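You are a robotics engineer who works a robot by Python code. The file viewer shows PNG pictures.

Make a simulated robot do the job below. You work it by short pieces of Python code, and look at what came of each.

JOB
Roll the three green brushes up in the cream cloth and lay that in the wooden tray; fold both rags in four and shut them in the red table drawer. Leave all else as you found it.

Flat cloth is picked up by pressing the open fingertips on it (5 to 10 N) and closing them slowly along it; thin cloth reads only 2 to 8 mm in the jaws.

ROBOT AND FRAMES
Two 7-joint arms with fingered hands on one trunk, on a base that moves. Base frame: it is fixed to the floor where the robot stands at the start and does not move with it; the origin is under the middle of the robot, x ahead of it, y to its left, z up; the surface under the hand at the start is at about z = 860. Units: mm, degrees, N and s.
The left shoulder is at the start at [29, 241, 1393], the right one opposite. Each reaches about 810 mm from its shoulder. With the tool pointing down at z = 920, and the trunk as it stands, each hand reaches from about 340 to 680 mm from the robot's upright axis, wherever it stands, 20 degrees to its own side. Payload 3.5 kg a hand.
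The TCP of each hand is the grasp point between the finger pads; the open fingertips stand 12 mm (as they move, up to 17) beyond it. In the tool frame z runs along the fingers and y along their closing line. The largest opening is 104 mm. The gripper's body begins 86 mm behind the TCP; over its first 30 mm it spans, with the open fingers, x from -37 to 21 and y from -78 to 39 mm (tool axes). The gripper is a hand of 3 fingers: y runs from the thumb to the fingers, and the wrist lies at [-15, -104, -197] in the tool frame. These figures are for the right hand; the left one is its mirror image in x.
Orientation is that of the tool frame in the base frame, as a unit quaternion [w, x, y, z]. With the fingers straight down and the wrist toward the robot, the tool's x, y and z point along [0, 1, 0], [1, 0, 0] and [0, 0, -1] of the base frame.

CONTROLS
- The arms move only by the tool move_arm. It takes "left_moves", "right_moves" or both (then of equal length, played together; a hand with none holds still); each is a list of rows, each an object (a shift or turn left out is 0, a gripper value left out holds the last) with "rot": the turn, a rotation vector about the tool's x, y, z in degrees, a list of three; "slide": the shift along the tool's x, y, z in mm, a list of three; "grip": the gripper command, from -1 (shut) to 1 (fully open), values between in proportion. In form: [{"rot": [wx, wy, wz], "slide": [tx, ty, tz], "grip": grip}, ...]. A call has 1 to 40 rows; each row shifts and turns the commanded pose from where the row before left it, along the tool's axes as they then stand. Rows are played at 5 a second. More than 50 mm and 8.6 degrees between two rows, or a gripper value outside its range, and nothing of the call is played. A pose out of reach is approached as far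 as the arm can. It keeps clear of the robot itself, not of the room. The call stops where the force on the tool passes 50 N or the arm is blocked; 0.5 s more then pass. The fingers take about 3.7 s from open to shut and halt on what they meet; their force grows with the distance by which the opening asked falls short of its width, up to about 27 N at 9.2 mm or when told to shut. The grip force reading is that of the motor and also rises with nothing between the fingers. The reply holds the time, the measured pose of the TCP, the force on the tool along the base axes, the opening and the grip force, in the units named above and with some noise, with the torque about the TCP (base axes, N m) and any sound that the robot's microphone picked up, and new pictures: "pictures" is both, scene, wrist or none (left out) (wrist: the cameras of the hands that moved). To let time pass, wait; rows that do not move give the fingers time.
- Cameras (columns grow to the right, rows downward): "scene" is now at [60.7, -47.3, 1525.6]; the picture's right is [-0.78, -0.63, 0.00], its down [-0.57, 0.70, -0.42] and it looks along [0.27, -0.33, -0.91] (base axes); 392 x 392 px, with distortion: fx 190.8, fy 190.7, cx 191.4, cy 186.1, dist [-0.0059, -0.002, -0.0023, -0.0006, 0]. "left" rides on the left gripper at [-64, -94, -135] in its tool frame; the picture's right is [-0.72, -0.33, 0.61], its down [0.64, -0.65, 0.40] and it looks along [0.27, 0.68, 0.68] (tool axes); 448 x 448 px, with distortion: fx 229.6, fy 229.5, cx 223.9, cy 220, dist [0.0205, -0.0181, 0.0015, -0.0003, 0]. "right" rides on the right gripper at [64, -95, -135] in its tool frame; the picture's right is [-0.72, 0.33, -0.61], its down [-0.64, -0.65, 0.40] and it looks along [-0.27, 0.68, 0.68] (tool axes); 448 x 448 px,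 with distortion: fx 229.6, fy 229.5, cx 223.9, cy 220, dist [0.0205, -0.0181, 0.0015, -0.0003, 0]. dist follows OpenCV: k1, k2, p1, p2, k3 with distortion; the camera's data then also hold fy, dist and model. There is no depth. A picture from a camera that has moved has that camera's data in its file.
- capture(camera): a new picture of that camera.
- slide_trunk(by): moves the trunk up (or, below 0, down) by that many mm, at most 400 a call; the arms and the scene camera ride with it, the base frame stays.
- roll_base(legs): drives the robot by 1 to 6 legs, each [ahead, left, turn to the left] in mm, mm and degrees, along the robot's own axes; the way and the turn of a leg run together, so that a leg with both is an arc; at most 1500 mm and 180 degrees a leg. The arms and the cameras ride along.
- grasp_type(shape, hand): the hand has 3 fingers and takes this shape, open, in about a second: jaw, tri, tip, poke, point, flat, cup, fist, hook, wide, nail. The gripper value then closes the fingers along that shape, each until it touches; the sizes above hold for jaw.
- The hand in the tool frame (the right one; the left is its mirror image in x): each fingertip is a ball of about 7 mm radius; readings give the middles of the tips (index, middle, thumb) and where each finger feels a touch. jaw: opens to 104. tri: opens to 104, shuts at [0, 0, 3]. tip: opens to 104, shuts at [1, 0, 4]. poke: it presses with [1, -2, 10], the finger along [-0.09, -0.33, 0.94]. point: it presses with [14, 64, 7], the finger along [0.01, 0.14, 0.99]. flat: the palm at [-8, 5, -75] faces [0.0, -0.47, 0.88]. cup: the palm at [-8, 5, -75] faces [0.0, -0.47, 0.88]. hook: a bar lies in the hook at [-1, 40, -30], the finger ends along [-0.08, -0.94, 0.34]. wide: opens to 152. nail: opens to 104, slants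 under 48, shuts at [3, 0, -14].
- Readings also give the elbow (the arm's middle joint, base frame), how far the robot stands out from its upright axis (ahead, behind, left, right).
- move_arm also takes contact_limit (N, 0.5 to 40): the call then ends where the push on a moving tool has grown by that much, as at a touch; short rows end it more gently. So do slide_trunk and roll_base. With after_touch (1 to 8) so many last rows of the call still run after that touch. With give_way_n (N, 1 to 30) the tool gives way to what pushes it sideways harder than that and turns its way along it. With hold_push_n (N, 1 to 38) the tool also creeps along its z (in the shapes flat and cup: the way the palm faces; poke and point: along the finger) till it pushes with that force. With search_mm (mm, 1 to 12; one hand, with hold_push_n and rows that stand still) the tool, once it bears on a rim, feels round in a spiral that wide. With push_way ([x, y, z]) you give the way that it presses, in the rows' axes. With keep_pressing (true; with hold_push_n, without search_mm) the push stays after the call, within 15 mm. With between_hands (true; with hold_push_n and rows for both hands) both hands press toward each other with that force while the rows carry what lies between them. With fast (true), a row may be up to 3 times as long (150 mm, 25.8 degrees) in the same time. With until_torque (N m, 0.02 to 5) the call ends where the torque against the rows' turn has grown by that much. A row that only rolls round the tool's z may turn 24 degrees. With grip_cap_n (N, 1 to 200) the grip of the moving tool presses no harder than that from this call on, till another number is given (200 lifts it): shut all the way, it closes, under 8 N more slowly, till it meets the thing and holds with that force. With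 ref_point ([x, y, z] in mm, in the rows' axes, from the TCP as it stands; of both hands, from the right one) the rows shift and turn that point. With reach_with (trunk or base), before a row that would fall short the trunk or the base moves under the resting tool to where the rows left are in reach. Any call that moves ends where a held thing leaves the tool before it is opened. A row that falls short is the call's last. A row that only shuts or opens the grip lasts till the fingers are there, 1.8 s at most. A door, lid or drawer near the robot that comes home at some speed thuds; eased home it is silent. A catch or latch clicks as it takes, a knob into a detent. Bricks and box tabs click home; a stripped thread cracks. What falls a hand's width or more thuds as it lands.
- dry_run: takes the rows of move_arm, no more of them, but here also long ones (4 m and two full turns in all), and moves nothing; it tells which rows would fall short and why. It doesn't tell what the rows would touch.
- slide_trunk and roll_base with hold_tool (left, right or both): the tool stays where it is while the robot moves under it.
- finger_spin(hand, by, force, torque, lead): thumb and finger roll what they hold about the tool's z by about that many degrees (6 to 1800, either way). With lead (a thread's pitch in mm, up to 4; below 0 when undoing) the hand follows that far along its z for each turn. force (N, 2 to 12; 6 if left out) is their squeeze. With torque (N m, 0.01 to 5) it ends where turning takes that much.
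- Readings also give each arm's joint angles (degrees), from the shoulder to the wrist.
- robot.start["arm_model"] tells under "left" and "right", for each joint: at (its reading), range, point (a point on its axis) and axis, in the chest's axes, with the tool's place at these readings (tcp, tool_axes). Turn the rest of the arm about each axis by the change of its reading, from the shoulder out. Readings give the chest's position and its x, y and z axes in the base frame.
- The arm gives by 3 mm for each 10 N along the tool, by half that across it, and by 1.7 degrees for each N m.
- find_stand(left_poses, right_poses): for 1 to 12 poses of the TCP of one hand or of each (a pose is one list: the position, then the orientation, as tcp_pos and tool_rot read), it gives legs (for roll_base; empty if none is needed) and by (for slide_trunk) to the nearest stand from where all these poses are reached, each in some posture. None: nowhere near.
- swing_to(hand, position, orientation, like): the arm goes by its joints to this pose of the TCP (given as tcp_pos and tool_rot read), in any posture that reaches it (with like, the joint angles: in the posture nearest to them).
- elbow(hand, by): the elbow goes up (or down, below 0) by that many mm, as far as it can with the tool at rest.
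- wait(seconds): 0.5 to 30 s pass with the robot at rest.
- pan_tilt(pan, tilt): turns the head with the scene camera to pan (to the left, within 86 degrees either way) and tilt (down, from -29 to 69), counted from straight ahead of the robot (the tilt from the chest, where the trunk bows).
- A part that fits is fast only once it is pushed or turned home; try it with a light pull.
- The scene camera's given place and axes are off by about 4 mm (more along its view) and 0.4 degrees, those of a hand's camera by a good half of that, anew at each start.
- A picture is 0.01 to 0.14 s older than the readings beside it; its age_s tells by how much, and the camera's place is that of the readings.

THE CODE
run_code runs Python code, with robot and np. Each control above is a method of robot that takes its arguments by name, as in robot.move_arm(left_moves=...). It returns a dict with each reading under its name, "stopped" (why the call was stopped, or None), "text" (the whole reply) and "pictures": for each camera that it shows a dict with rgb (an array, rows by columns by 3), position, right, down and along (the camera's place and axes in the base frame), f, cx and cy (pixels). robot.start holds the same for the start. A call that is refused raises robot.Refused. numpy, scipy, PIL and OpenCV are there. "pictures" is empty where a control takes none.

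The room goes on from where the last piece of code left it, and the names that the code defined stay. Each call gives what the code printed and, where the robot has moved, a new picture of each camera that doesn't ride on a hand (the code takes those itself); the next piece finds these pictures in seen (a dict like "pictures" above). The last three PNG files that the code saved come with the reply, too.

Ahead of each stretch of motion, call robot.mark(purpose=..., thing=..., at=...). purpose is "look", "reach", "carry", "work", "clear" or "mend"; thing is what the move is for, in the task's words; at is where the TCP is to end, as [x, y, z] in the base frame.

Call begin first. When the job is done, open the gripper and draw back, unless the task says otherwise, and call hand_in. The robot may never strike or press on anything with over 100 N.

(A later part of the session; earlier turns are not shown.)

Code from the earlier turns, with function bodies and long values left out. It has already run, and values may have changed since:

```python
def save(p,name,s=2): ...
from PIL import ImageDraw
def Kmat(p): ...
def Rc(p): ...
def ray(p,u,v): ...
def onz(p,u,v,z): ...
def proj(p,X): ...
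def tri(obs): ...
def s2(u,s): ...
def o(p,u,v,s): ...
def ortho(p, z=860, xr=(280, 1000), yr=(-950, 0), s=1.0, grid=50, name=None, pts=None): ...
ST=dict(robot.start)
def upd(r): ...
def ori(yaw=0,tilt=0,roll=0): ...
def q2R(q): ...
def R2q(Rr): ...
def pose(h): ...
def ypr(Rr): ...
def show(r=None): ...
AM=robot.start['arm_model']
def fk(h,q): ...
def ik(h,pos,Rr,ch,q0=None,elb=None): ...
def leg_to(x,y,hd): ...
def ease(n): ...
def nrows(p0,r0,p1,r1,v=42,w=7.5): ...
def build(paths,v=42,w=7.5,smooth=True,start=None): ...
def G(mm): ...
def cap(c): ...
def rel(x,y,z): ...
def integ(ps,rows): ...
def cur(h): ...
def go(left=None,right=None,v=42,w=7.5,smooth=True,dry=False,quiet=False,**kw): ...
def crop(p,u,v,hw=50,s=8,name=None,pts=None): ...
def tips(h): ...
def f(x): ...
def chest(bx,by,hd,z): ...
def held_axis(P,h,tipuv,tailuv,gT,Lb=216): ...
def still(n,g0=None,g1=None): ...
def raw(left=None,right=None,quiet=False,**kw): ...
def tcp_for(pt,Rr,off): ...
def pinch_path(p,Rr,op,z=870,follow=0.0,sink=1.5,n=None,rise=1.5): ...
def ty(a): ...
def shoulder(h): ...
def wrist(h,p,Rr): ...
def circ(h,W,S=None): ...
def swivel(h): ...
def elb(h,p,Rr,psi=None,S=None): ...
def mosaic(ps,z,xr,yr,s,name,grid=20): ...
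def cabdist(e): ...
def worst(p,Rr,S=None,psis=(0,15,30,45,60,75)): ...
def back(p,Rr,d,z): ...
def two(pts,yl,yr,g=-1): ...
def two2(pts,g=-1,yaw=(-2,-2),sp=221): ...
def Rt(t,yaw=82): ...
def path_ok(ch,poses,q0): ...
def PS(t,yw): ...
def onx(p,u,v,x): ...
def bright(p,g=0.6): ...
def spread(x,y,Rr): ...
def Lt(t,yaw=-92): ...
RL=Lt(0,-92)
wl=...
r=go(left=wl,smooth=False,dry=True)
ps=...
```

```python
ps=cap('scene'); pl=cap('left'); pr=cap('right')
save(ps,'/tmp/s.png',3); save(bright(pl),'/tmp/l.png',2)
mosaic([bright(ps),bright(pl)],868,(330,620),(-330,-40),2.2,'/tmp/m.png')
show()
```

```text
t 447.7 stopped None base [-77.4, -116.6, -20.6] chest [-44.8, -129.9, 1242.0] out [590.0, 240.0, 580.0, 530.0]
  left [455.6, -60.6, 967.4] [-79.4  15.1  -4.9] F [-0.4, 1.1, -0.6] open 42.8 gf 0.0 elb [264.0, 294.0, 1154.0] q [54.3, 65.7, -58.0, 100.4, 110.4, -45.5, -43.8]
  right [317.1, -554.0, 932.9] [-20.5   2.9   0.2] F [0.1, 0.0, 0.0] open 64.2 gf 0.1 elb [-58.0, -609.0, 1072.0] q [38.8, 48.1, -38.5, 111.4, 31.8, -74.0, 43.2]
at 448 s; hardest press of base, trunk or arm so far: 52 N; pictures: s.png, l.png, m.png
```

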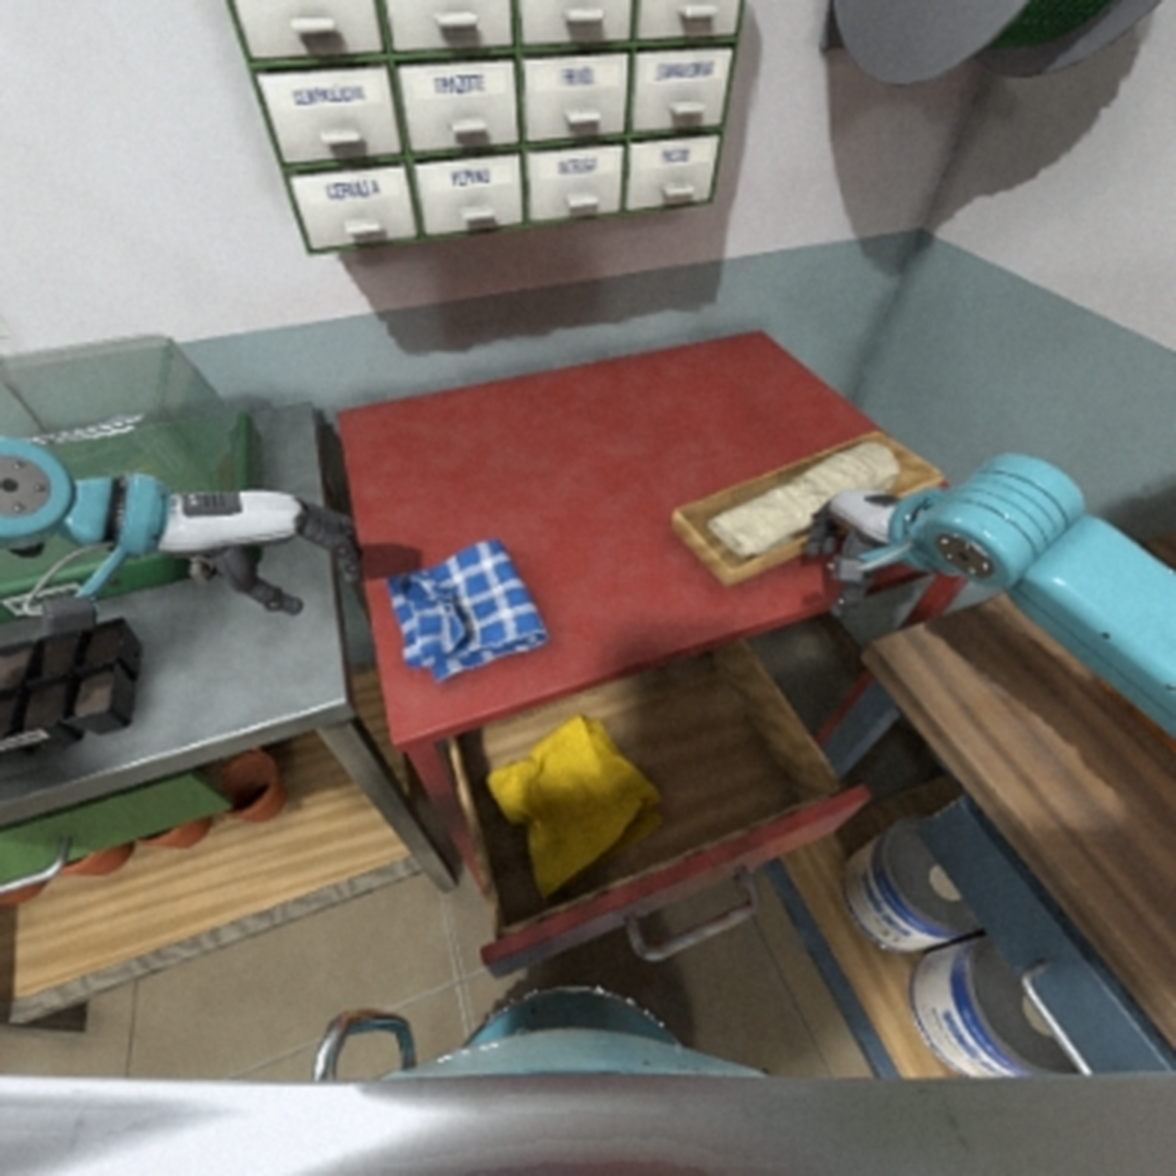

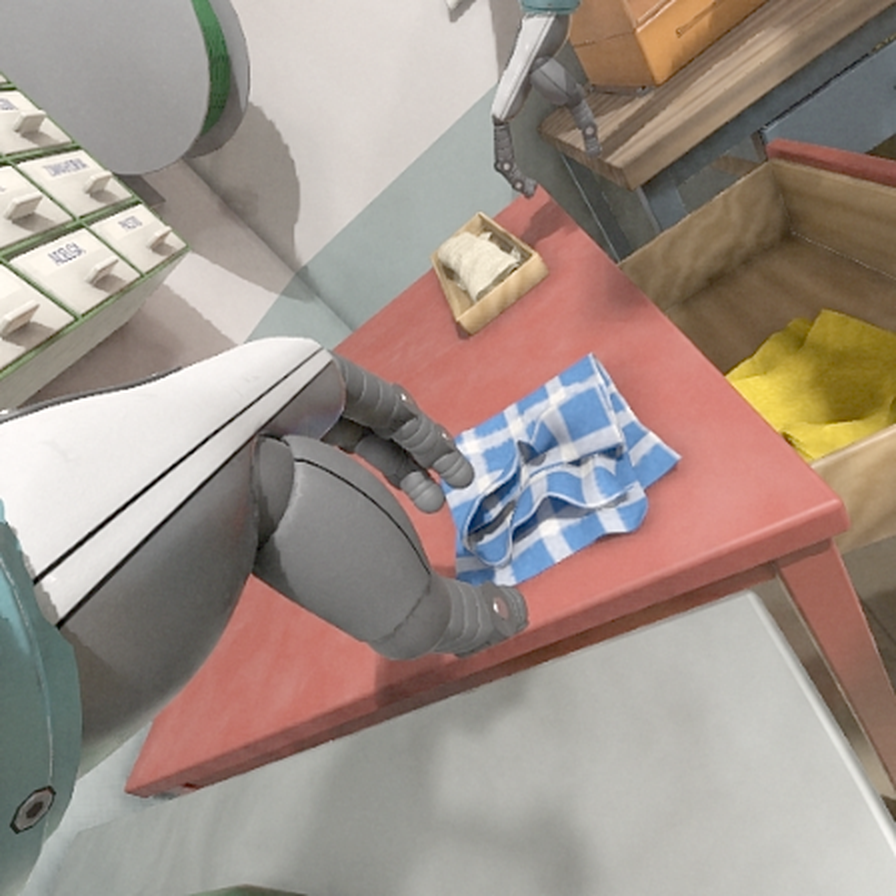

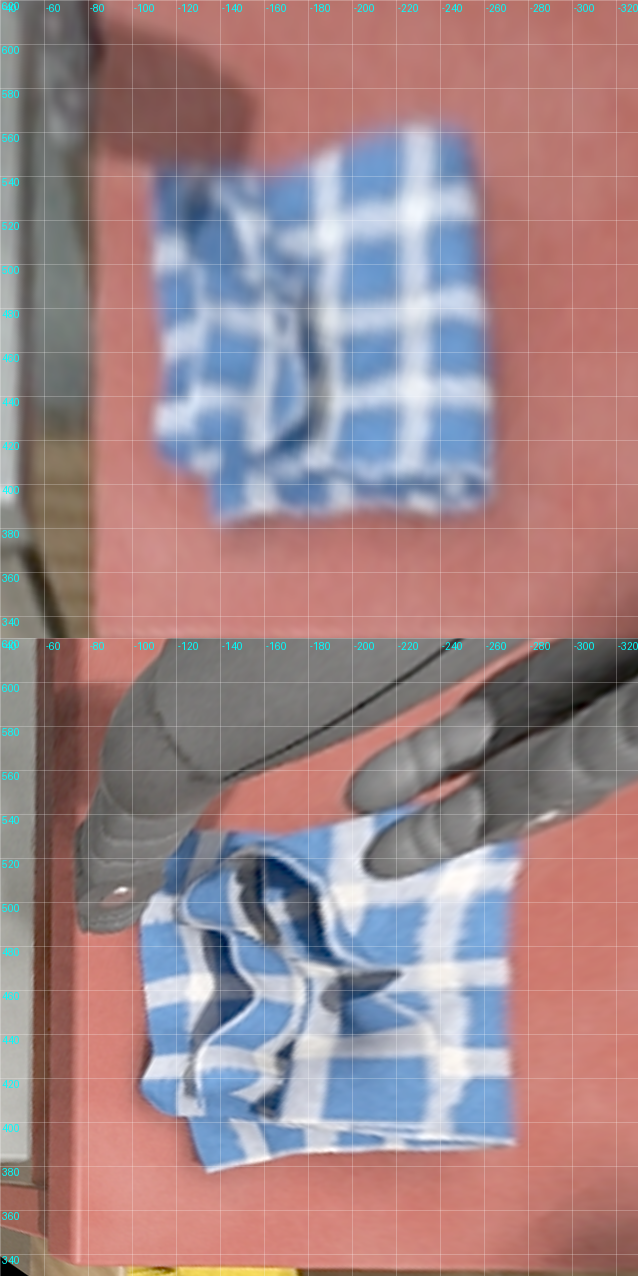

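```python
def avgcap(c,n=6):
    ps_=[cap(c) for _ in range(n)]; q=dict(ps_[0]); q['rgb']=np.mean([p['rgb'].astype(float) for p in ps_],0).astype(np.uint8); return q
pl=avgcap('left'); ps=avgcap('scene'); pr=avgcap('right')
crop(bright(pl,0.8),280,240,hw=70,s=8,name='/tmp/l.png')
crop(bright(ps,0.8),155,203,hw=35,s=14,name='/tmp/s.png')
save(bright(pr),'/tmp/r.png',2)
print(pl['position'],pl['along'])
```

```text
[ 381.6   56.3 1077.2] [ 0.3613 -0.7893 -0.4963]
at 448 s; hardest press of base, trunk or arm so far: 52 N; pictures: l.png, s.png, r.png
```

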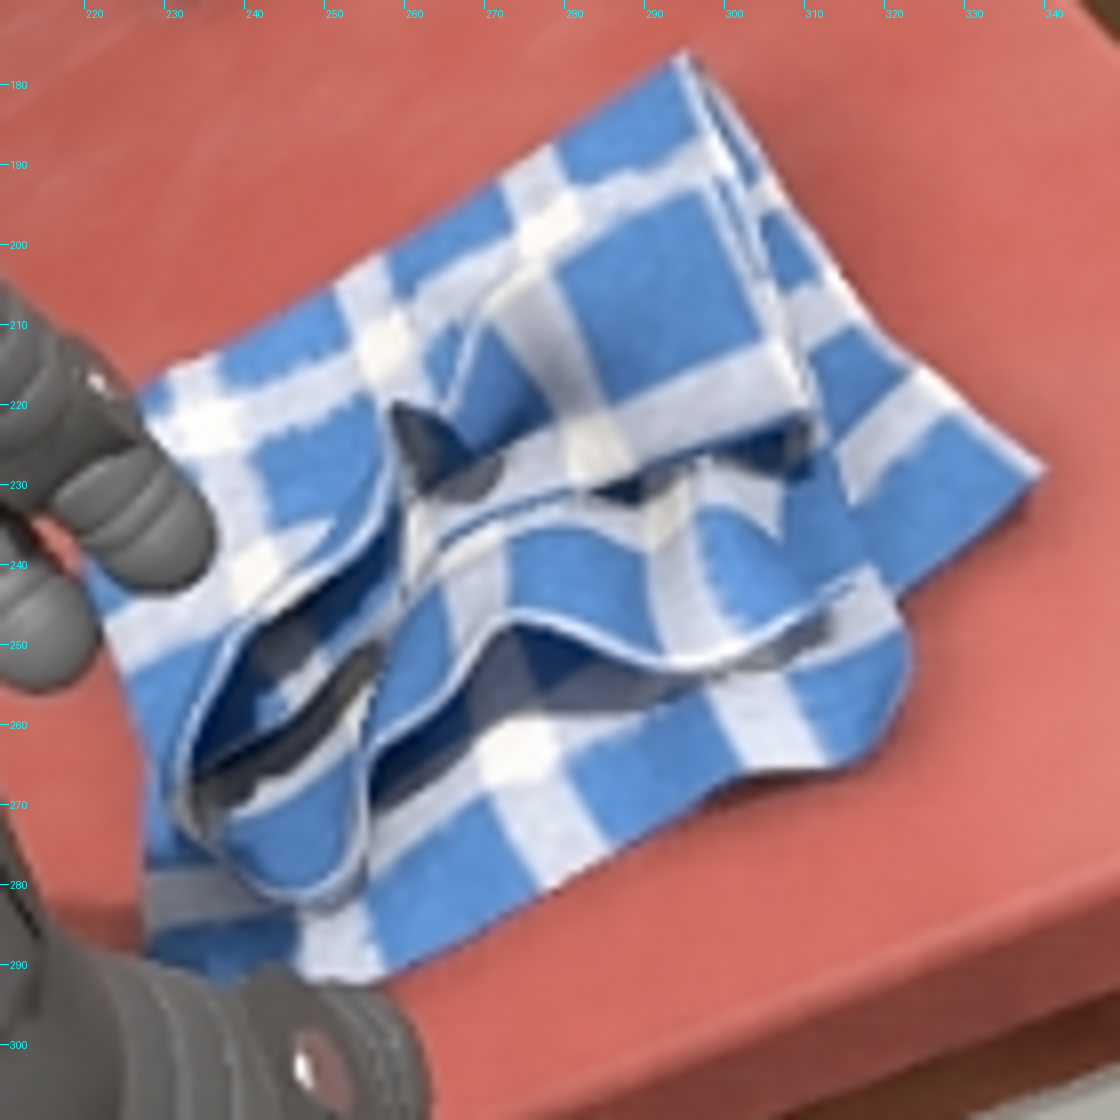

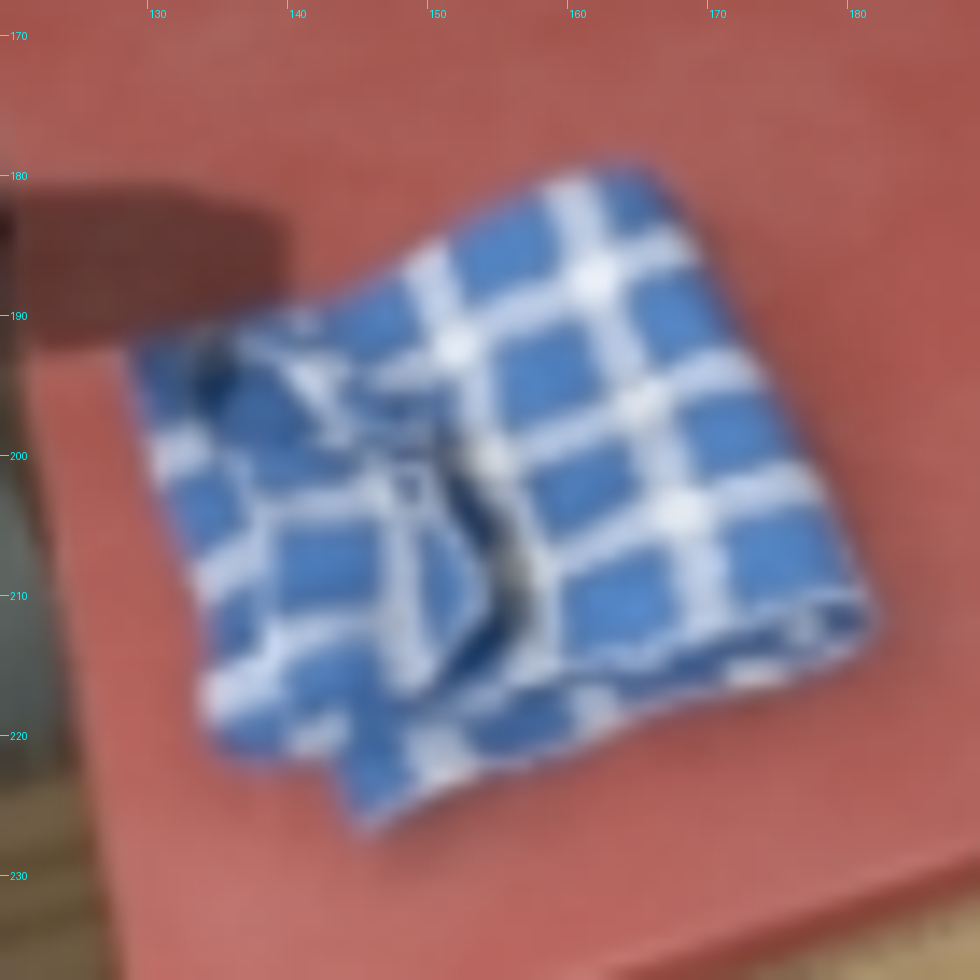

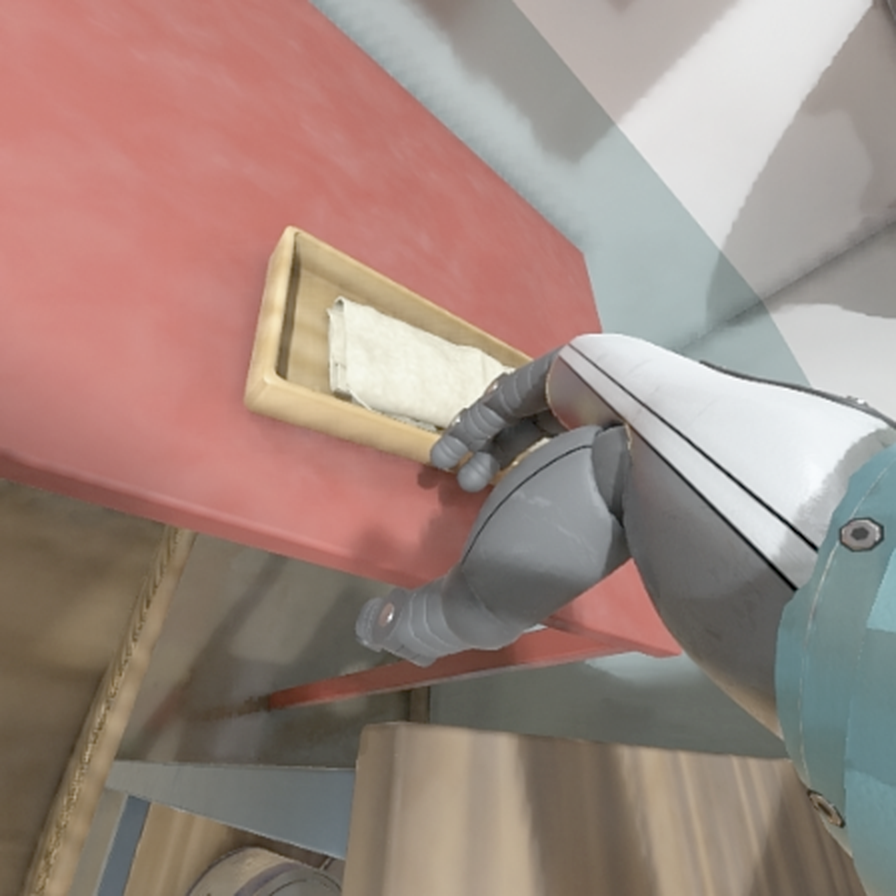

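```python
feat={'twist':(258,220),'farloop':(233,268),'l2loop':(247,281),'l2peak':(273,247),'l2mid':(297,252),'l2corner':(318,241),'gapL':(283,231),'gapR':(309,228),'topR':(310,221),'line1':(265,237),'line2':(297,227),'cross1':(258,212),'cross2':(277,198),'cross3':(284,226),'cross4':(293,233),'cross5':(241,240)}
im=crop(bright(ps,0.8),155,203,hw=35,s=14); d=ImageDraw.Draw(im,'RGBA'); u0,v0=120,168
for k,(u,v) in feat.items():
    P=[onz(pl,u,v,z) for z in (862,872,882,892,902)]
    uv=proj(ps,P); xy=[((a-u0+.5)*14,(b-v0+.5)*14) for a,b in uv]
    d.line(xy,fill=(255,255,0,200))
    for a,b in xy: d.ellipse([a-2,b-2,a+2,b+2],fill=(255,0,0,255))
    d.text((xy[-1][0]-40,xy[-1][1]),k,fill=(255,255,0,255))
    print(k,[p.round().tolist() for p in P[::2]])
im.save('/tmp/s.png')
```

```text
twist [[471.0, -231.0, 862.0], [463.0, -205.0, 882.0], [454.0, -178.0, 902.0]]
farloop [[526.0, -163.0, 862.0], [512.0, -142.0, 882.0], [499.0, -122.0, 902.0]]
l2loop [[505.0, -130.0, 862.0], [494.0, -113.0, 882.0], [482.0, -95.0, 902.0]]
l2peak [[459.0, -163.0, 862.0], [452.0, -142.0, 882.0], [445.0, -122.0, 902.0]]
l2mid [[432.0, -136.0, 862.0], [427.0, -118.0, 882.0], [422.0, -101.0, 902.0]]
l2corner [[404.0, -137.0, 862.0], [402.0, -119.0, 882.0], [400.0, -101.0, 902.0]]
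gapL [[439.0, -181.0, 862.0], [434.0, -159.0, 882.0], [428.0, -137.0, 902.0]]
gapR [[407.0, -163.0, 862.0], [404.0, -142.0, 882.0], [402.0, -122.0, 902.0]]
topR [[402.0, -173.0, 862.0], [400.0, -152.0, 882.0], [398.0, -130.0, 902.0]]
line1 [[467.0, -188.0, 862.0], [459.0, -165.0, 882.0], [451.0, -142.0, 902.0]]
line2 [[420.0, -175.0, 862.0], [416.0, -153.0, 882.0], [413.0, -132.0, 902.0]]
cross1 [[468.0, -250.0, 862.0], [460.0, -222.0, 882.0], [452.0, -193.0, 902.0]]
cross2 [[430.0, -256.0, 862.0], [426.0, -227.0, 882.0], [421.0, -198.0, 902.0]]
cross3 [[435.0, -189.0, 862.0], [430.0, -166.0, 882.0], [425.0, -143.0, 902.0]]
cross4 [[428.0, -168.0, 862.0], [423.0, -147.0, 882.0], [419.0, -126.0, 902.0]]
cross5 [[507.0, -209.0, 862.0], [495.0, -184.0, 882.0], [483.0, -160.0, 902.0]]
at 448 s; hardest press of base, trunk or arm so far: 52 N; pictures: s.png
```

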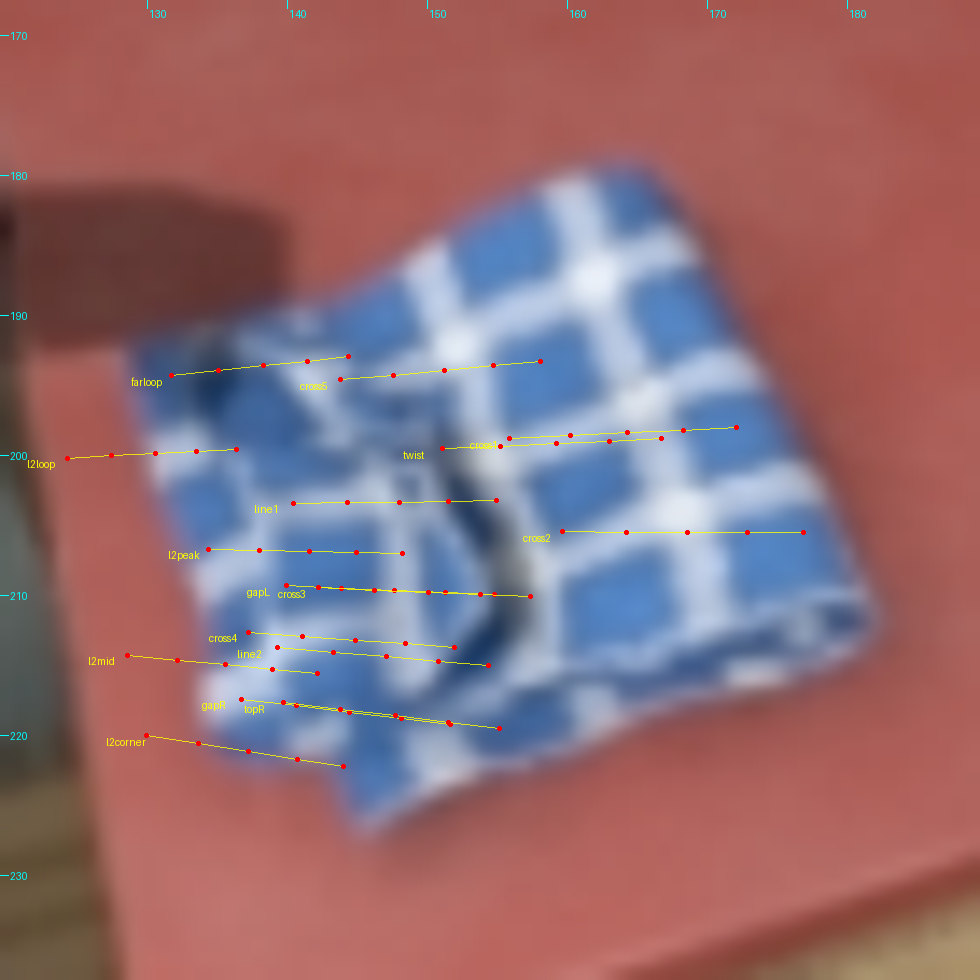

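```python
print(ST['left_fingertips'],ST['left_opening'],ST['right_fingertips'],ST['right_opening'])
def sweep(x,yf,Rr,z=873.5,o0=12,o1=100,n=14):
    d=Rr.apply([0,1,0]); d[2]=0; d/=np.linalg.norm(d); F=np.array([x,yf,z])
    T=lambda o:F-d*(o/2+7.5)
    w=[(T(o0)+[0,0,12],Rr,G(o0),3),(T(o0),Rr,G(o0),3)]
    for i in range(n):
        o=o0+(o1-o0)*(i+1)/n; w.append((T(o),Rr,G(o),1))
    w.append((T(o1),Rr,G(o1),2))
    return w,T
RL=ori(-88,0)
w,T=sweep(436,-238,RL)
pre=[((445,-150,955),ori(-85,6),G(22)),(T(12)+[0,0,45],RL,G(12))]
go(left=pre+w,dry=True,smooth=False)
print(AM['left']['range'])
```

```text
[[-6.2, 30.2, 3.8], [10.7, 30.5, 4.2], [-0.3, -30.7, 2.6]] 42.8 [[6.1, 38.3, 4.4], [-11.2, 39.3, 4.5], [0.4, -40.0, 3.0]] 64.2
27 rows; every row is in reach
left fingertips at the last pose, as now bent (base frame): [[429.0, -212.0, 870.0], [446.0, -211.0, 870.0], [433.0, -150.0, 871.0]]
[[-66.0, 170.0], [-23.0, 147.0], [-147.0, 147.0], [2.0, 144.0], [-164.0, 164.0], [-115.0, 115.0], [-172.0, 172.0]]
at 448 s; hardest press of base, trunk or arm so far: 52 N; pictures: scene
```

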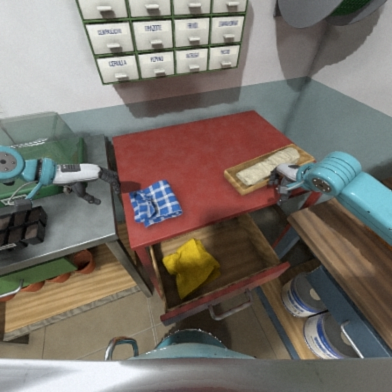

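```python
robot.mark(purpose='reach',thing='blue rag (curled hem)',at=[436,-224,935])
r=go(left=[((446,-140,962),ori(-84,7,-2),G(24)),(T(12)+[0,0,62],RL,G(12))],v=36)
pl2=avgcap('left',4); ps2=avgcap('scene',4)
save(bright(pl2,0.8),'/tmp/l.png',2)
uv=proj(pl2,[[460,-180,880]])[0]; print(uv)
crop(bright(pl2,0.8),uv[0],min(uv[1],340),hw=110,s=5,name='/tmp/c.png',pts=[[436,-238,875],[436,-211,875],[436,-123,870]])
```

```text
t 449.3 stopped None base [-77.4, -116.6, -20.6] chest [-45.0, -129.8, 1242.5] out [590.0, 240.0, 460.0, 530.0]
  left [435.8, -224.9, 936.0] [-87.8   0.    0.2] F [-0.2, 0.2, -0.1] open 12.5 gf 0.0 elb [338.0, 138.0, 1134.0] q [70.3, 33.8, -72.9, 89.3, 79.8, -56.3, -18.3]
  right [317.1, -553.9, 933.1] [-20.5   2.9   0.2] F [0.2, 0.1, 0.0] open 64.2 gf 0.1 elb [-58.0, -609.0, 1073.0] q [38.8, 48.1, -38.5, 111.3, 31.8, -73.9, 43.2]
  >> ['hardest press of base, trunk or arm so far: 52 N', 'stops so far: 2']
[268.36754186 342.81631555]
at 449 s; hardest press of base, trunk or arm so far: 52 N; pictures: scene, l.png, c.png
```

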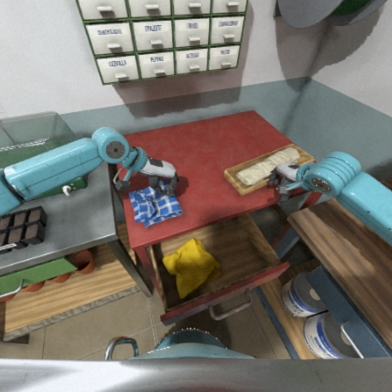

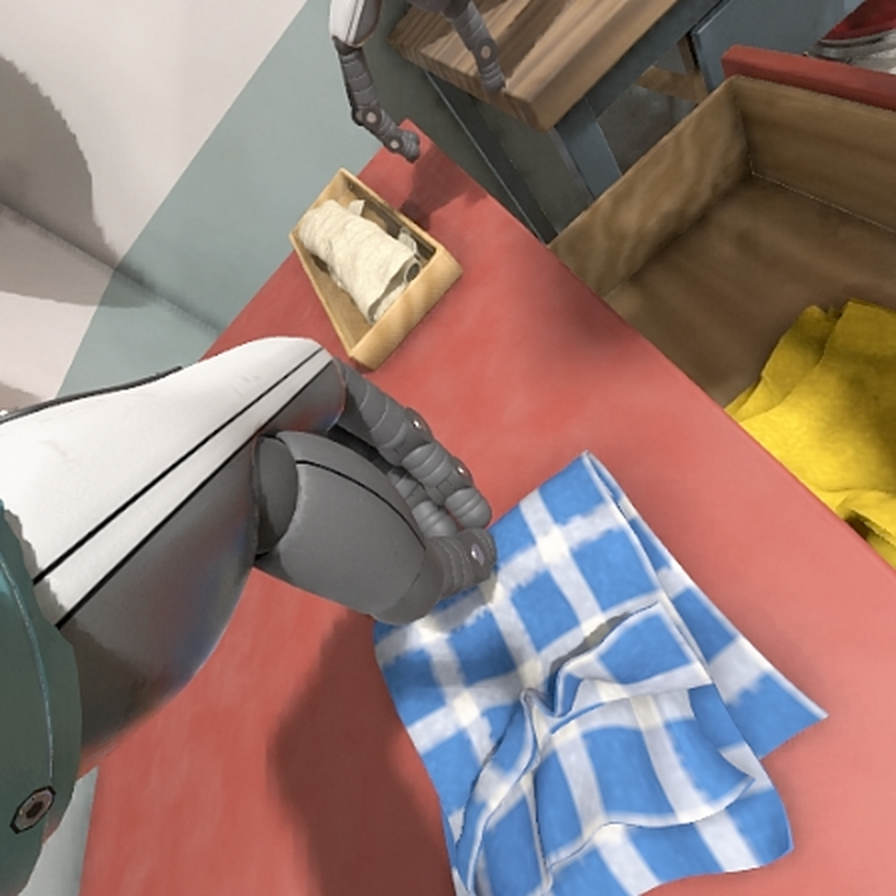

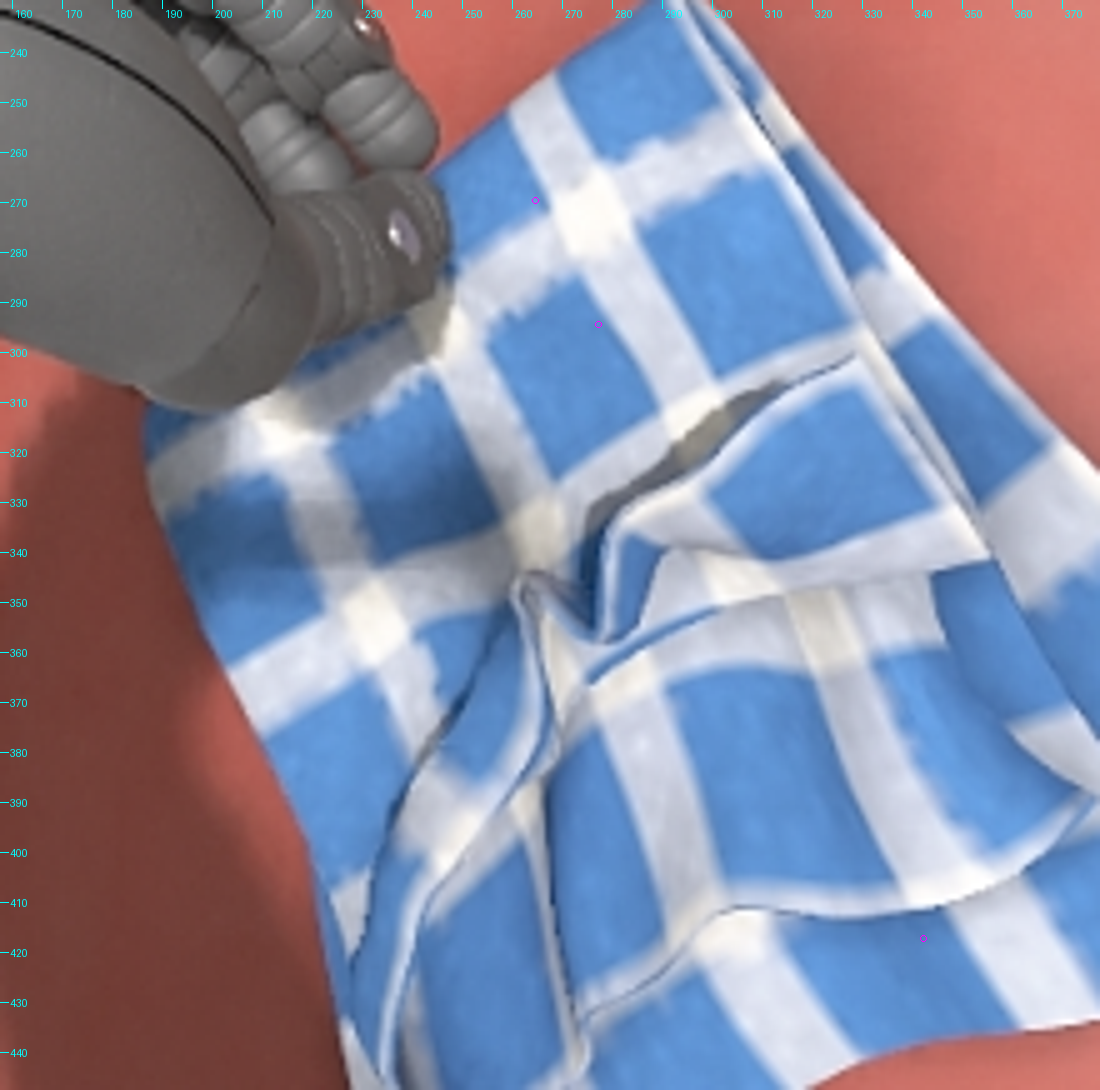

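```python
for k,a,b in [('flapcorner',(329,301),(298,193)),('foldnear',(355,341),(310,221)),('twist',(262,345),(258,220)),('flappeak',(281,334),(271,207)),('l2corner',(376,388),(318,241)),('l2peak',(303,411),(273,247)),('crossA',(275,272),(277,198)),('crossB',(245,295),(258,212)),('crossC',(212,314),(235,224)),('crossD',(233,355),(241,240)),('crease near',(294,227),(295,176)),('botcorner',(413,358),(340,228)),('farloop',(234,440),(233,268))]:
    print(k,tri([(pl2,*a),(pl,*b)]))
ortho(bright(pl2,0.8),z=875,xr=(360,580),yr=(-290,-80),s=4,grid=20,name='/tmp/o.png')
```

```text
flapcorner (array([ 395.2, -176.2,  907.5]), [0.3, 0.3])
foldnear (array([ 400.4, -155. ,  878.9]), [0.1, 0.1])
twist (array([ 453.6, -174.7,  904.4]), [0.1, 0.1])
flappeak (array([ 430.9, -171.8,  914.2]), [1.6, 1.6])
l2corner (array([ 405.1, -129.3,  871.3]), [1.7, 1.7])
l2peak (array([ 449.5, -133.5,  891.1]), [0.9, 0.9])
crossA (array([ 425.6, -225.9,  882.8]), [0.1, 0.1])
crossB (array([ 461.8, -224.6,  880.7]), [1.3, 1.3])
crossC (array([ 503.5, -227.1,  882.3]), [1.1, 1.1])
crossD (array([ 495.7, -185.5,  881. ]), [0.0, 0.0])
crease near (array([ 389. , -253. ,  881.2]), [0.2, 0.2])
botcorner (array([ 377.6, -135. ,  867.5]), [0.6, 0.6])
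farloop (array([ 507.8, -134.3,  890.9]), [1.2, 1.2])
at 449 s; hardest press of base, trunk or arm so far: 52 N; pictures: o.png
```

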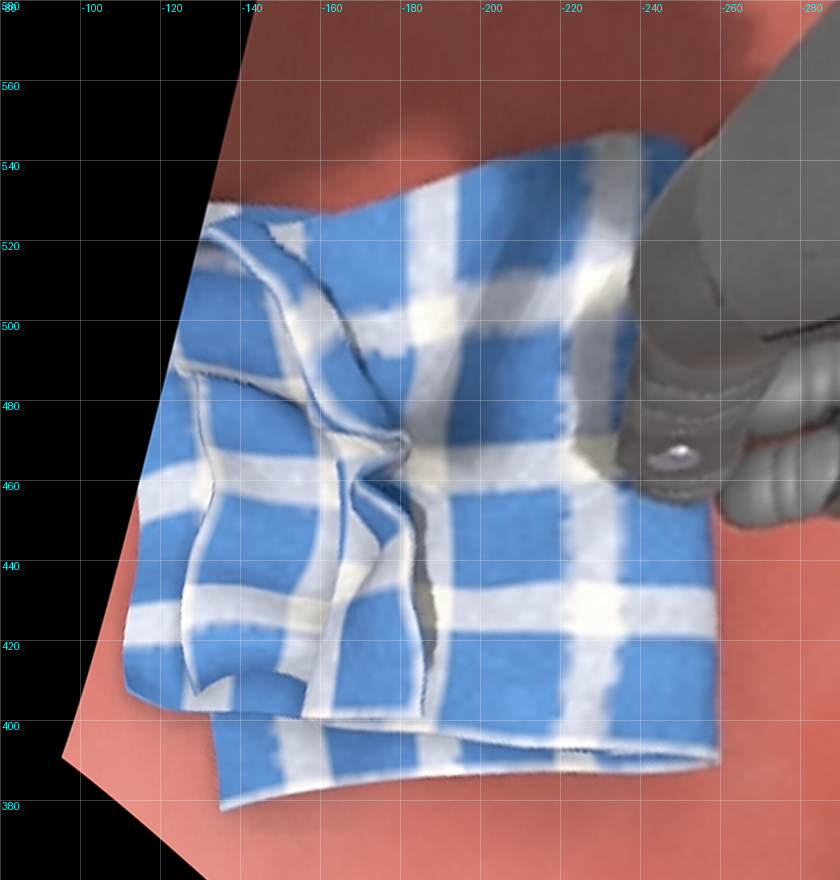

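```python
robot.mark(purpose='work',thing='blue rag: smooth the hem flat',at=[436,-180,874])
w,T=sweep(436,-238,RL,z=873.5,o0=12,o1=100,n=16)
r=go(left=w,smooth=False)
print(ST['left_finger_touch'] if 'left_finger_touch' in ST else [ (k,ST[k]) for k in ST if 'touch' in k])
pl3=avgcap('left',3); save(bright(pl3,0.8),'/tmp/l.png',2)
ps3=avgcap('scene',4); crop(bright(ps3,0.8),155,203,hw=35,s=14,name='/tmp/s.png')
```

```text
t 454.6 stopped None base [-77.4, -116.7, -20.6] chest [-45.0, -129.9, 1242.0] out [590.0, 240.0, 480.0, 530.0]
  left [433.7, -180.2, 873.9] [-88.2   0.3  -0.2] F [-0.3, -0.6, 0.8] open 94.8 gf 0.1 elb [319.0, 172.0, 1111.0] q [62.9, 39.4, -73.7, 89.3, 81.2, -49.8, -26.6]
  right [316.9, -554.1, 933.0] [-20.5   2.9   0.2] F [0.2, 0.0, 0.0] open 64.2 gf 0.1 elb [-59.0, -609.0, 1072.0] q [38.8, 48.1, -38.5, 111.4, 31.8, -74.0, 43.2]
  >> ['left_mean force: [-0.43, 0.14, 1.31]', 'right_mean force: [0.24, 0.16, -0.02]', 'hardest press of base, trunk or arm so far: 52 N', 'stops so far: 2']
[('right_touch', [[2.3, 6.4, -3.5], [-6.2, 2.7, -4.2], [0.7, -3.4, -4.3]]), ('left_touch', [[-6.8, 11.3, 11.1], None, None])]
at 455 s; hardest press of base, trunk or arm so far: 52 N; pictures: scene, l.png, s.png
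```

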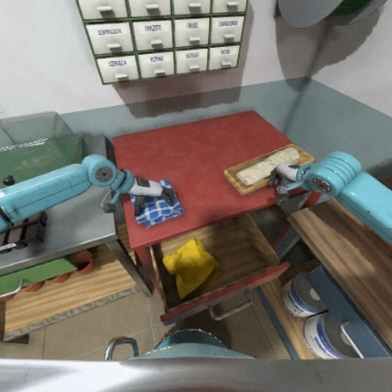

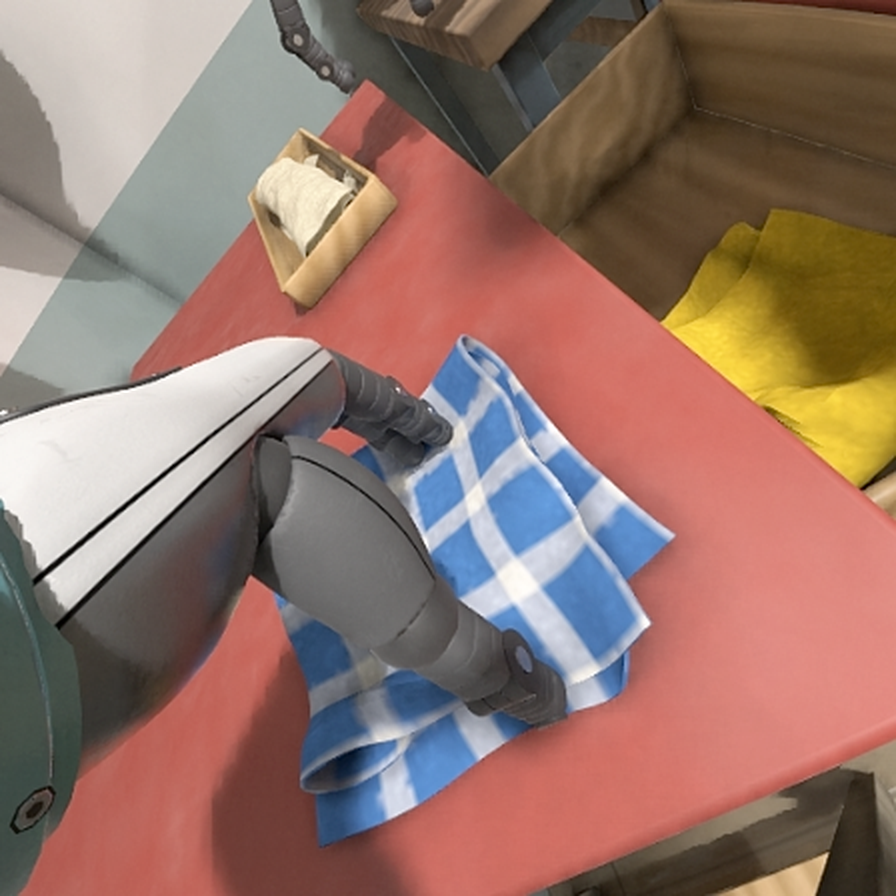

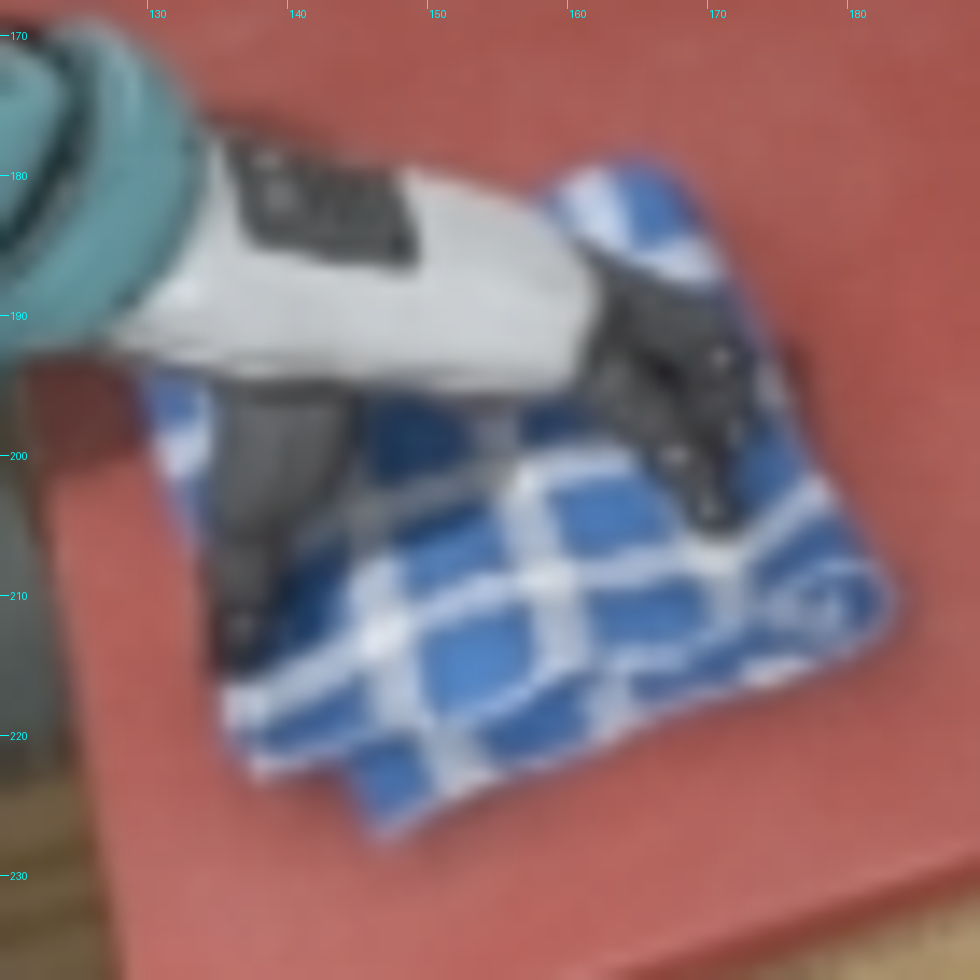

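```python
qL=ST['left_joint angles']; qR=ST['right_joint angles']
for st in [(-77.4,-116.6,-20.6),(-110,-110,-10),(-132,-100,0),(-130,-150,0)]:
    ch=chest(*st,1242); print('stand',st)
    for nm,h,p,Rr in [('Lpick','left',(500,-190,870),ori(-15,0)),('Llay0','left',(243,-340,860),ori(-88,5)),('Llay1','left',(243,-432,751),ori(-88,12)),
                      ('Rpick','right',(500,-190,870),ori(8,0)),('Rlay0','right',(243,-450,860),ori(85,0)),('Rlay1','right',(243,-345,751),ori(85,10)),
                      ('Rpush0','right',(112,-390,800),ori(0,10)),('Rpush1','right',(322,-390,795),ori(0,40))]:
        print('  ',nm,ik(h,np.array(p,float),Rr,ch,q0=qL if h=='left' else qR))
```

```text
stand (-77.4, -116.6, -20.6)
   Lpick (0.0, array([ 53.,  25., -61.,  89.,  20., -76.,  61.]), array([ 300.,  112., 1059.]), array([ 403., -148., 1067.]))
   Llay0 (0.0, array([ 48.,  14., -74., 101.,  38., -57.,  11.]), array([ 269.,   60., 1025.]), array([ 254., -218., 1047.]))
   Llay1 (0.0, array([ 42.,  -5., -74.,  60.,  40., -29.,  -8.]), array([ 208.,  -24., 1003.]), array([ 253., -288.,  922.]))
   Rpick (0.0, array([ 60., -16., -59.,  46.,  22., -57.,  27.]), array([ 150., -346., 1087.]), array([ 399., -220., 1067.]))
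   Rlay0 (0.0, array([ 37.,  37., -35.,  91.,  82., -89., -75.]), array([ -30., -570., 1037.]), array([ 249., -555., 1057.]))
   Rlay1 (0.0, array([ 28.,  23., -38.,  77.,  79., -76., -87.]), array([ -27., -502.,  985.]), array([ 246., -483.,  927.]))
   Rpush0 (0.0, array([-10.,  58., -48., 134., -22., -48.,  64.]), array([-226., -579., 1064.]), array([ -25., -405.,  976.]))
   Rpush1 (0.0, array([ -4.,  13., -21.,  97.,  -6.,  -6.,  15.]), array([-157., -408.,  944.]), array([ 115., -405.,  879.]))
stand (-110, -110, -10)
   Lpick (0.0, array([ 65.,   7., -71.,  63.,  27., -64.,  53.]), array([ 247.,   83., 1093.]), array([ 403., -148., 1067.]))
   Llay0 (0.0, array([ 57.,   2., -80.,  83.,  51., -50.,  -1.]), array([ 217.,   59., 1054.]), array([ 254., -218., 1047.]))
   Llay1 (10.1, array([ 52., -20., -90.,  36.,  81., -20., -37.]), array([ 156.,  -45., 1050.]), array([ 246., -278.,  924.]))
   Rpick (0.0, array([ 60.,  -3., -55.,  54.,  23., -60.,  30.]), array([ 157., -360., 1077.]), array([ 399., -220., 1067.]))
   Rlay0 (0.0, array([ 28.,  46., -25.,  93.,  86., -86., -75.]), array([ -30., -580., 1048.]), array([ 249., -555., 1057.]))
   Rlay1 (0.0, array([ 22.,  30., -30.,  80.,  82., -74., -86.]), array([ -25., -512.,  990.]), array([ 246., -483.,  927.]))
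   Rpush0 (0.0, array([-11.,  65., -51., 134., -31., -53.,  83.]), array([-170., -613., 1095.]), array([ -25., -405.,  976.]))
   Rpush1 (0.0, array([ 18.,  45., -63.,  99., -65., -42., 112.]), array([ -73., -559., 1017.]), array([ 115., -405.,  879.]))
stand (-132, -100, 0)
   Lpick (4.4, array([ 76., -20., -90.,  20.,  54., -42.,  39.]), array([ 179.,   10., 1146.]), array([ 398., -145., 1067.]))
   Llay0 (0.0, array([ 62., -13., -84.,  63.,  66., -46., -18.]), array([ 162.,   44., 1082.]), array([ 254., -218., 1047.]))
   Llay1 (62.1, array([ 49., -20., -90.,  43.,  73., -18., -37.]), array([ 108.,   10., 1040.]), array([ 211., -226.,  929.]))
   Rpick (0.0, array([ 57.,  11., -52.,  65.,  24., -63.,  34.]), array([ 167., -376., 1064.]), array([ 399., -220., 1067.]))
   Rlay0 (0.0, array([ 12.,  53.,  -8.,  96.,  89., -84., -76.]), array([ -30., -578., 1057.]), array([ 249., -555., 1057.]))
   Rlay1 (0.0, array([ 12.,  37., -18.,  83.,  86., -72., -87.]), array([ -23., -514.,  998.]), array([ 246., -483.,  927.]))
   Rpush0 (0.0, array([ -8.,  75., -62., 135., -40., -60., 104.]), array([ -90., -625., 1137.]), array([ -25., -405.,  976.]))
   Rpush1 (0.0, array([ 14.,  54., -63., 101., -64., -51., 121.]), array([ -37., -570., 1046.]), array([ 115., -405.,  879.]))
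stand (-130, -150, 0)
   Lpick (0.0, array([ 72.,  -6., -78.,  42.,  39., -51.,  42.]), array([ 198.,   34., 1123.]), array([ 403., -148., 1067.]))
   Llay0 (0.0, array([ 60.,  -3., -83.,  77.,  63., -48., -14.]), array([ 171.,   48., 1069.]), array([ 254., -218., 1047.]))
   Llay1 (25.0, array([ 50., -20., -90.,  39.,  85., -23., -47.]), array([ 116.,  -40., 1045.]), array([ 233., -264.,  926.]))
   Rpick (0.0, array([ 58.,   4., -53.,  59.,  20., -63.,  37.]), array([ 175., -388., 1070.]), array([ 399., -220., 1067.]))
   Rlay0 (0.0, array([ 14.,  54., -16., 103.,  88., -78., -68.]), array([ -21., -628., 1060.]), array([ 249., -555., 1057.]))
   Rlay1 (0.0, array([ 14.,  36., -26.,  88.,  83., -66., -80.]), array([ -15., -558.,  995.]), array([ 246., -483.,  927.]))
   Rpush0 (0.0, array([-11.,  63., -59., 136., -38., -66.,  92.]), array([-107., -649., 1086.]), array([ -25., -405.,  976.]))
   Rpush1 (0.0, array([ 14.,  48., -64., 102., -62., -54., 113.]), array([ -30., -597., 1023.]), array([ 115., -405.,  879.]))
at 455 s; hardest press of base, trunk or arm so far: 52 N; pictures: none, as the robot has not moved
```

```python
RP=ori(0,0)
path=[((434,-180,888),RL,G(96),2),((440,-181,925),ori(-80,0),G(90)),((503,-186,940),RP,G(66))]
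d=go(left=path,dry=True)
if 'every row' in d['text']:
    robot.mark(purpose='reach',thing='blue rag (far folded edge)',at=[503,-186,940])
    r=go(left=path)
    pl4=avgcap('left',4); ps4=avgcap('scene',4)
    save(bright(pl4,0.8),'/tmp/l.png',2)
    mosaic([bright(pl4,0.8),bright(ps4,0.8)],875,(360,580),(-290,-80),3,'/tmp/m.png')
```

```text
16 rows; every row is in reach
left fingertips at the last pose, as now bent (base frame): [[559.0, -191.0, 937.0], [562.0, -174.0, 937.0], [445.0, -186.0, 938.0]]
t 458.2 stopped None base [-77.4, -116.6, -20.6] chest [-44.8, -130.0, 1242.1] out [630.0, 240.0, 420.0, 530.0]
  left [503.0, -185.7, 940.0] [0.2 0.  0.3] F [-0.4, 0.2, -0.5] open 65.9 gf 0.2 elb [331.0, 97.9, 1108.0] q [66.0, 25.5, -68.2, 93.3, 27.0, -91.9, 77.8]
  right [317.1, -554.0, 933.0] [-20.5   2.9   0.2] F [0.3, 0.2, -0.2] open 64.2 gf 0.0 elb [-58.0, -609.0, 1072.0] q [38.8, 48.1, -38.5, 111.4, 31.8, -74.0, 43.2]
  >> ['hardest press of base, trunk or arm so far: 52 N', 'stops so far: 2']
at 458 s; hardest press of base, trunk or arm so far: 52 N; pictures: scene, l.png, m.png
```

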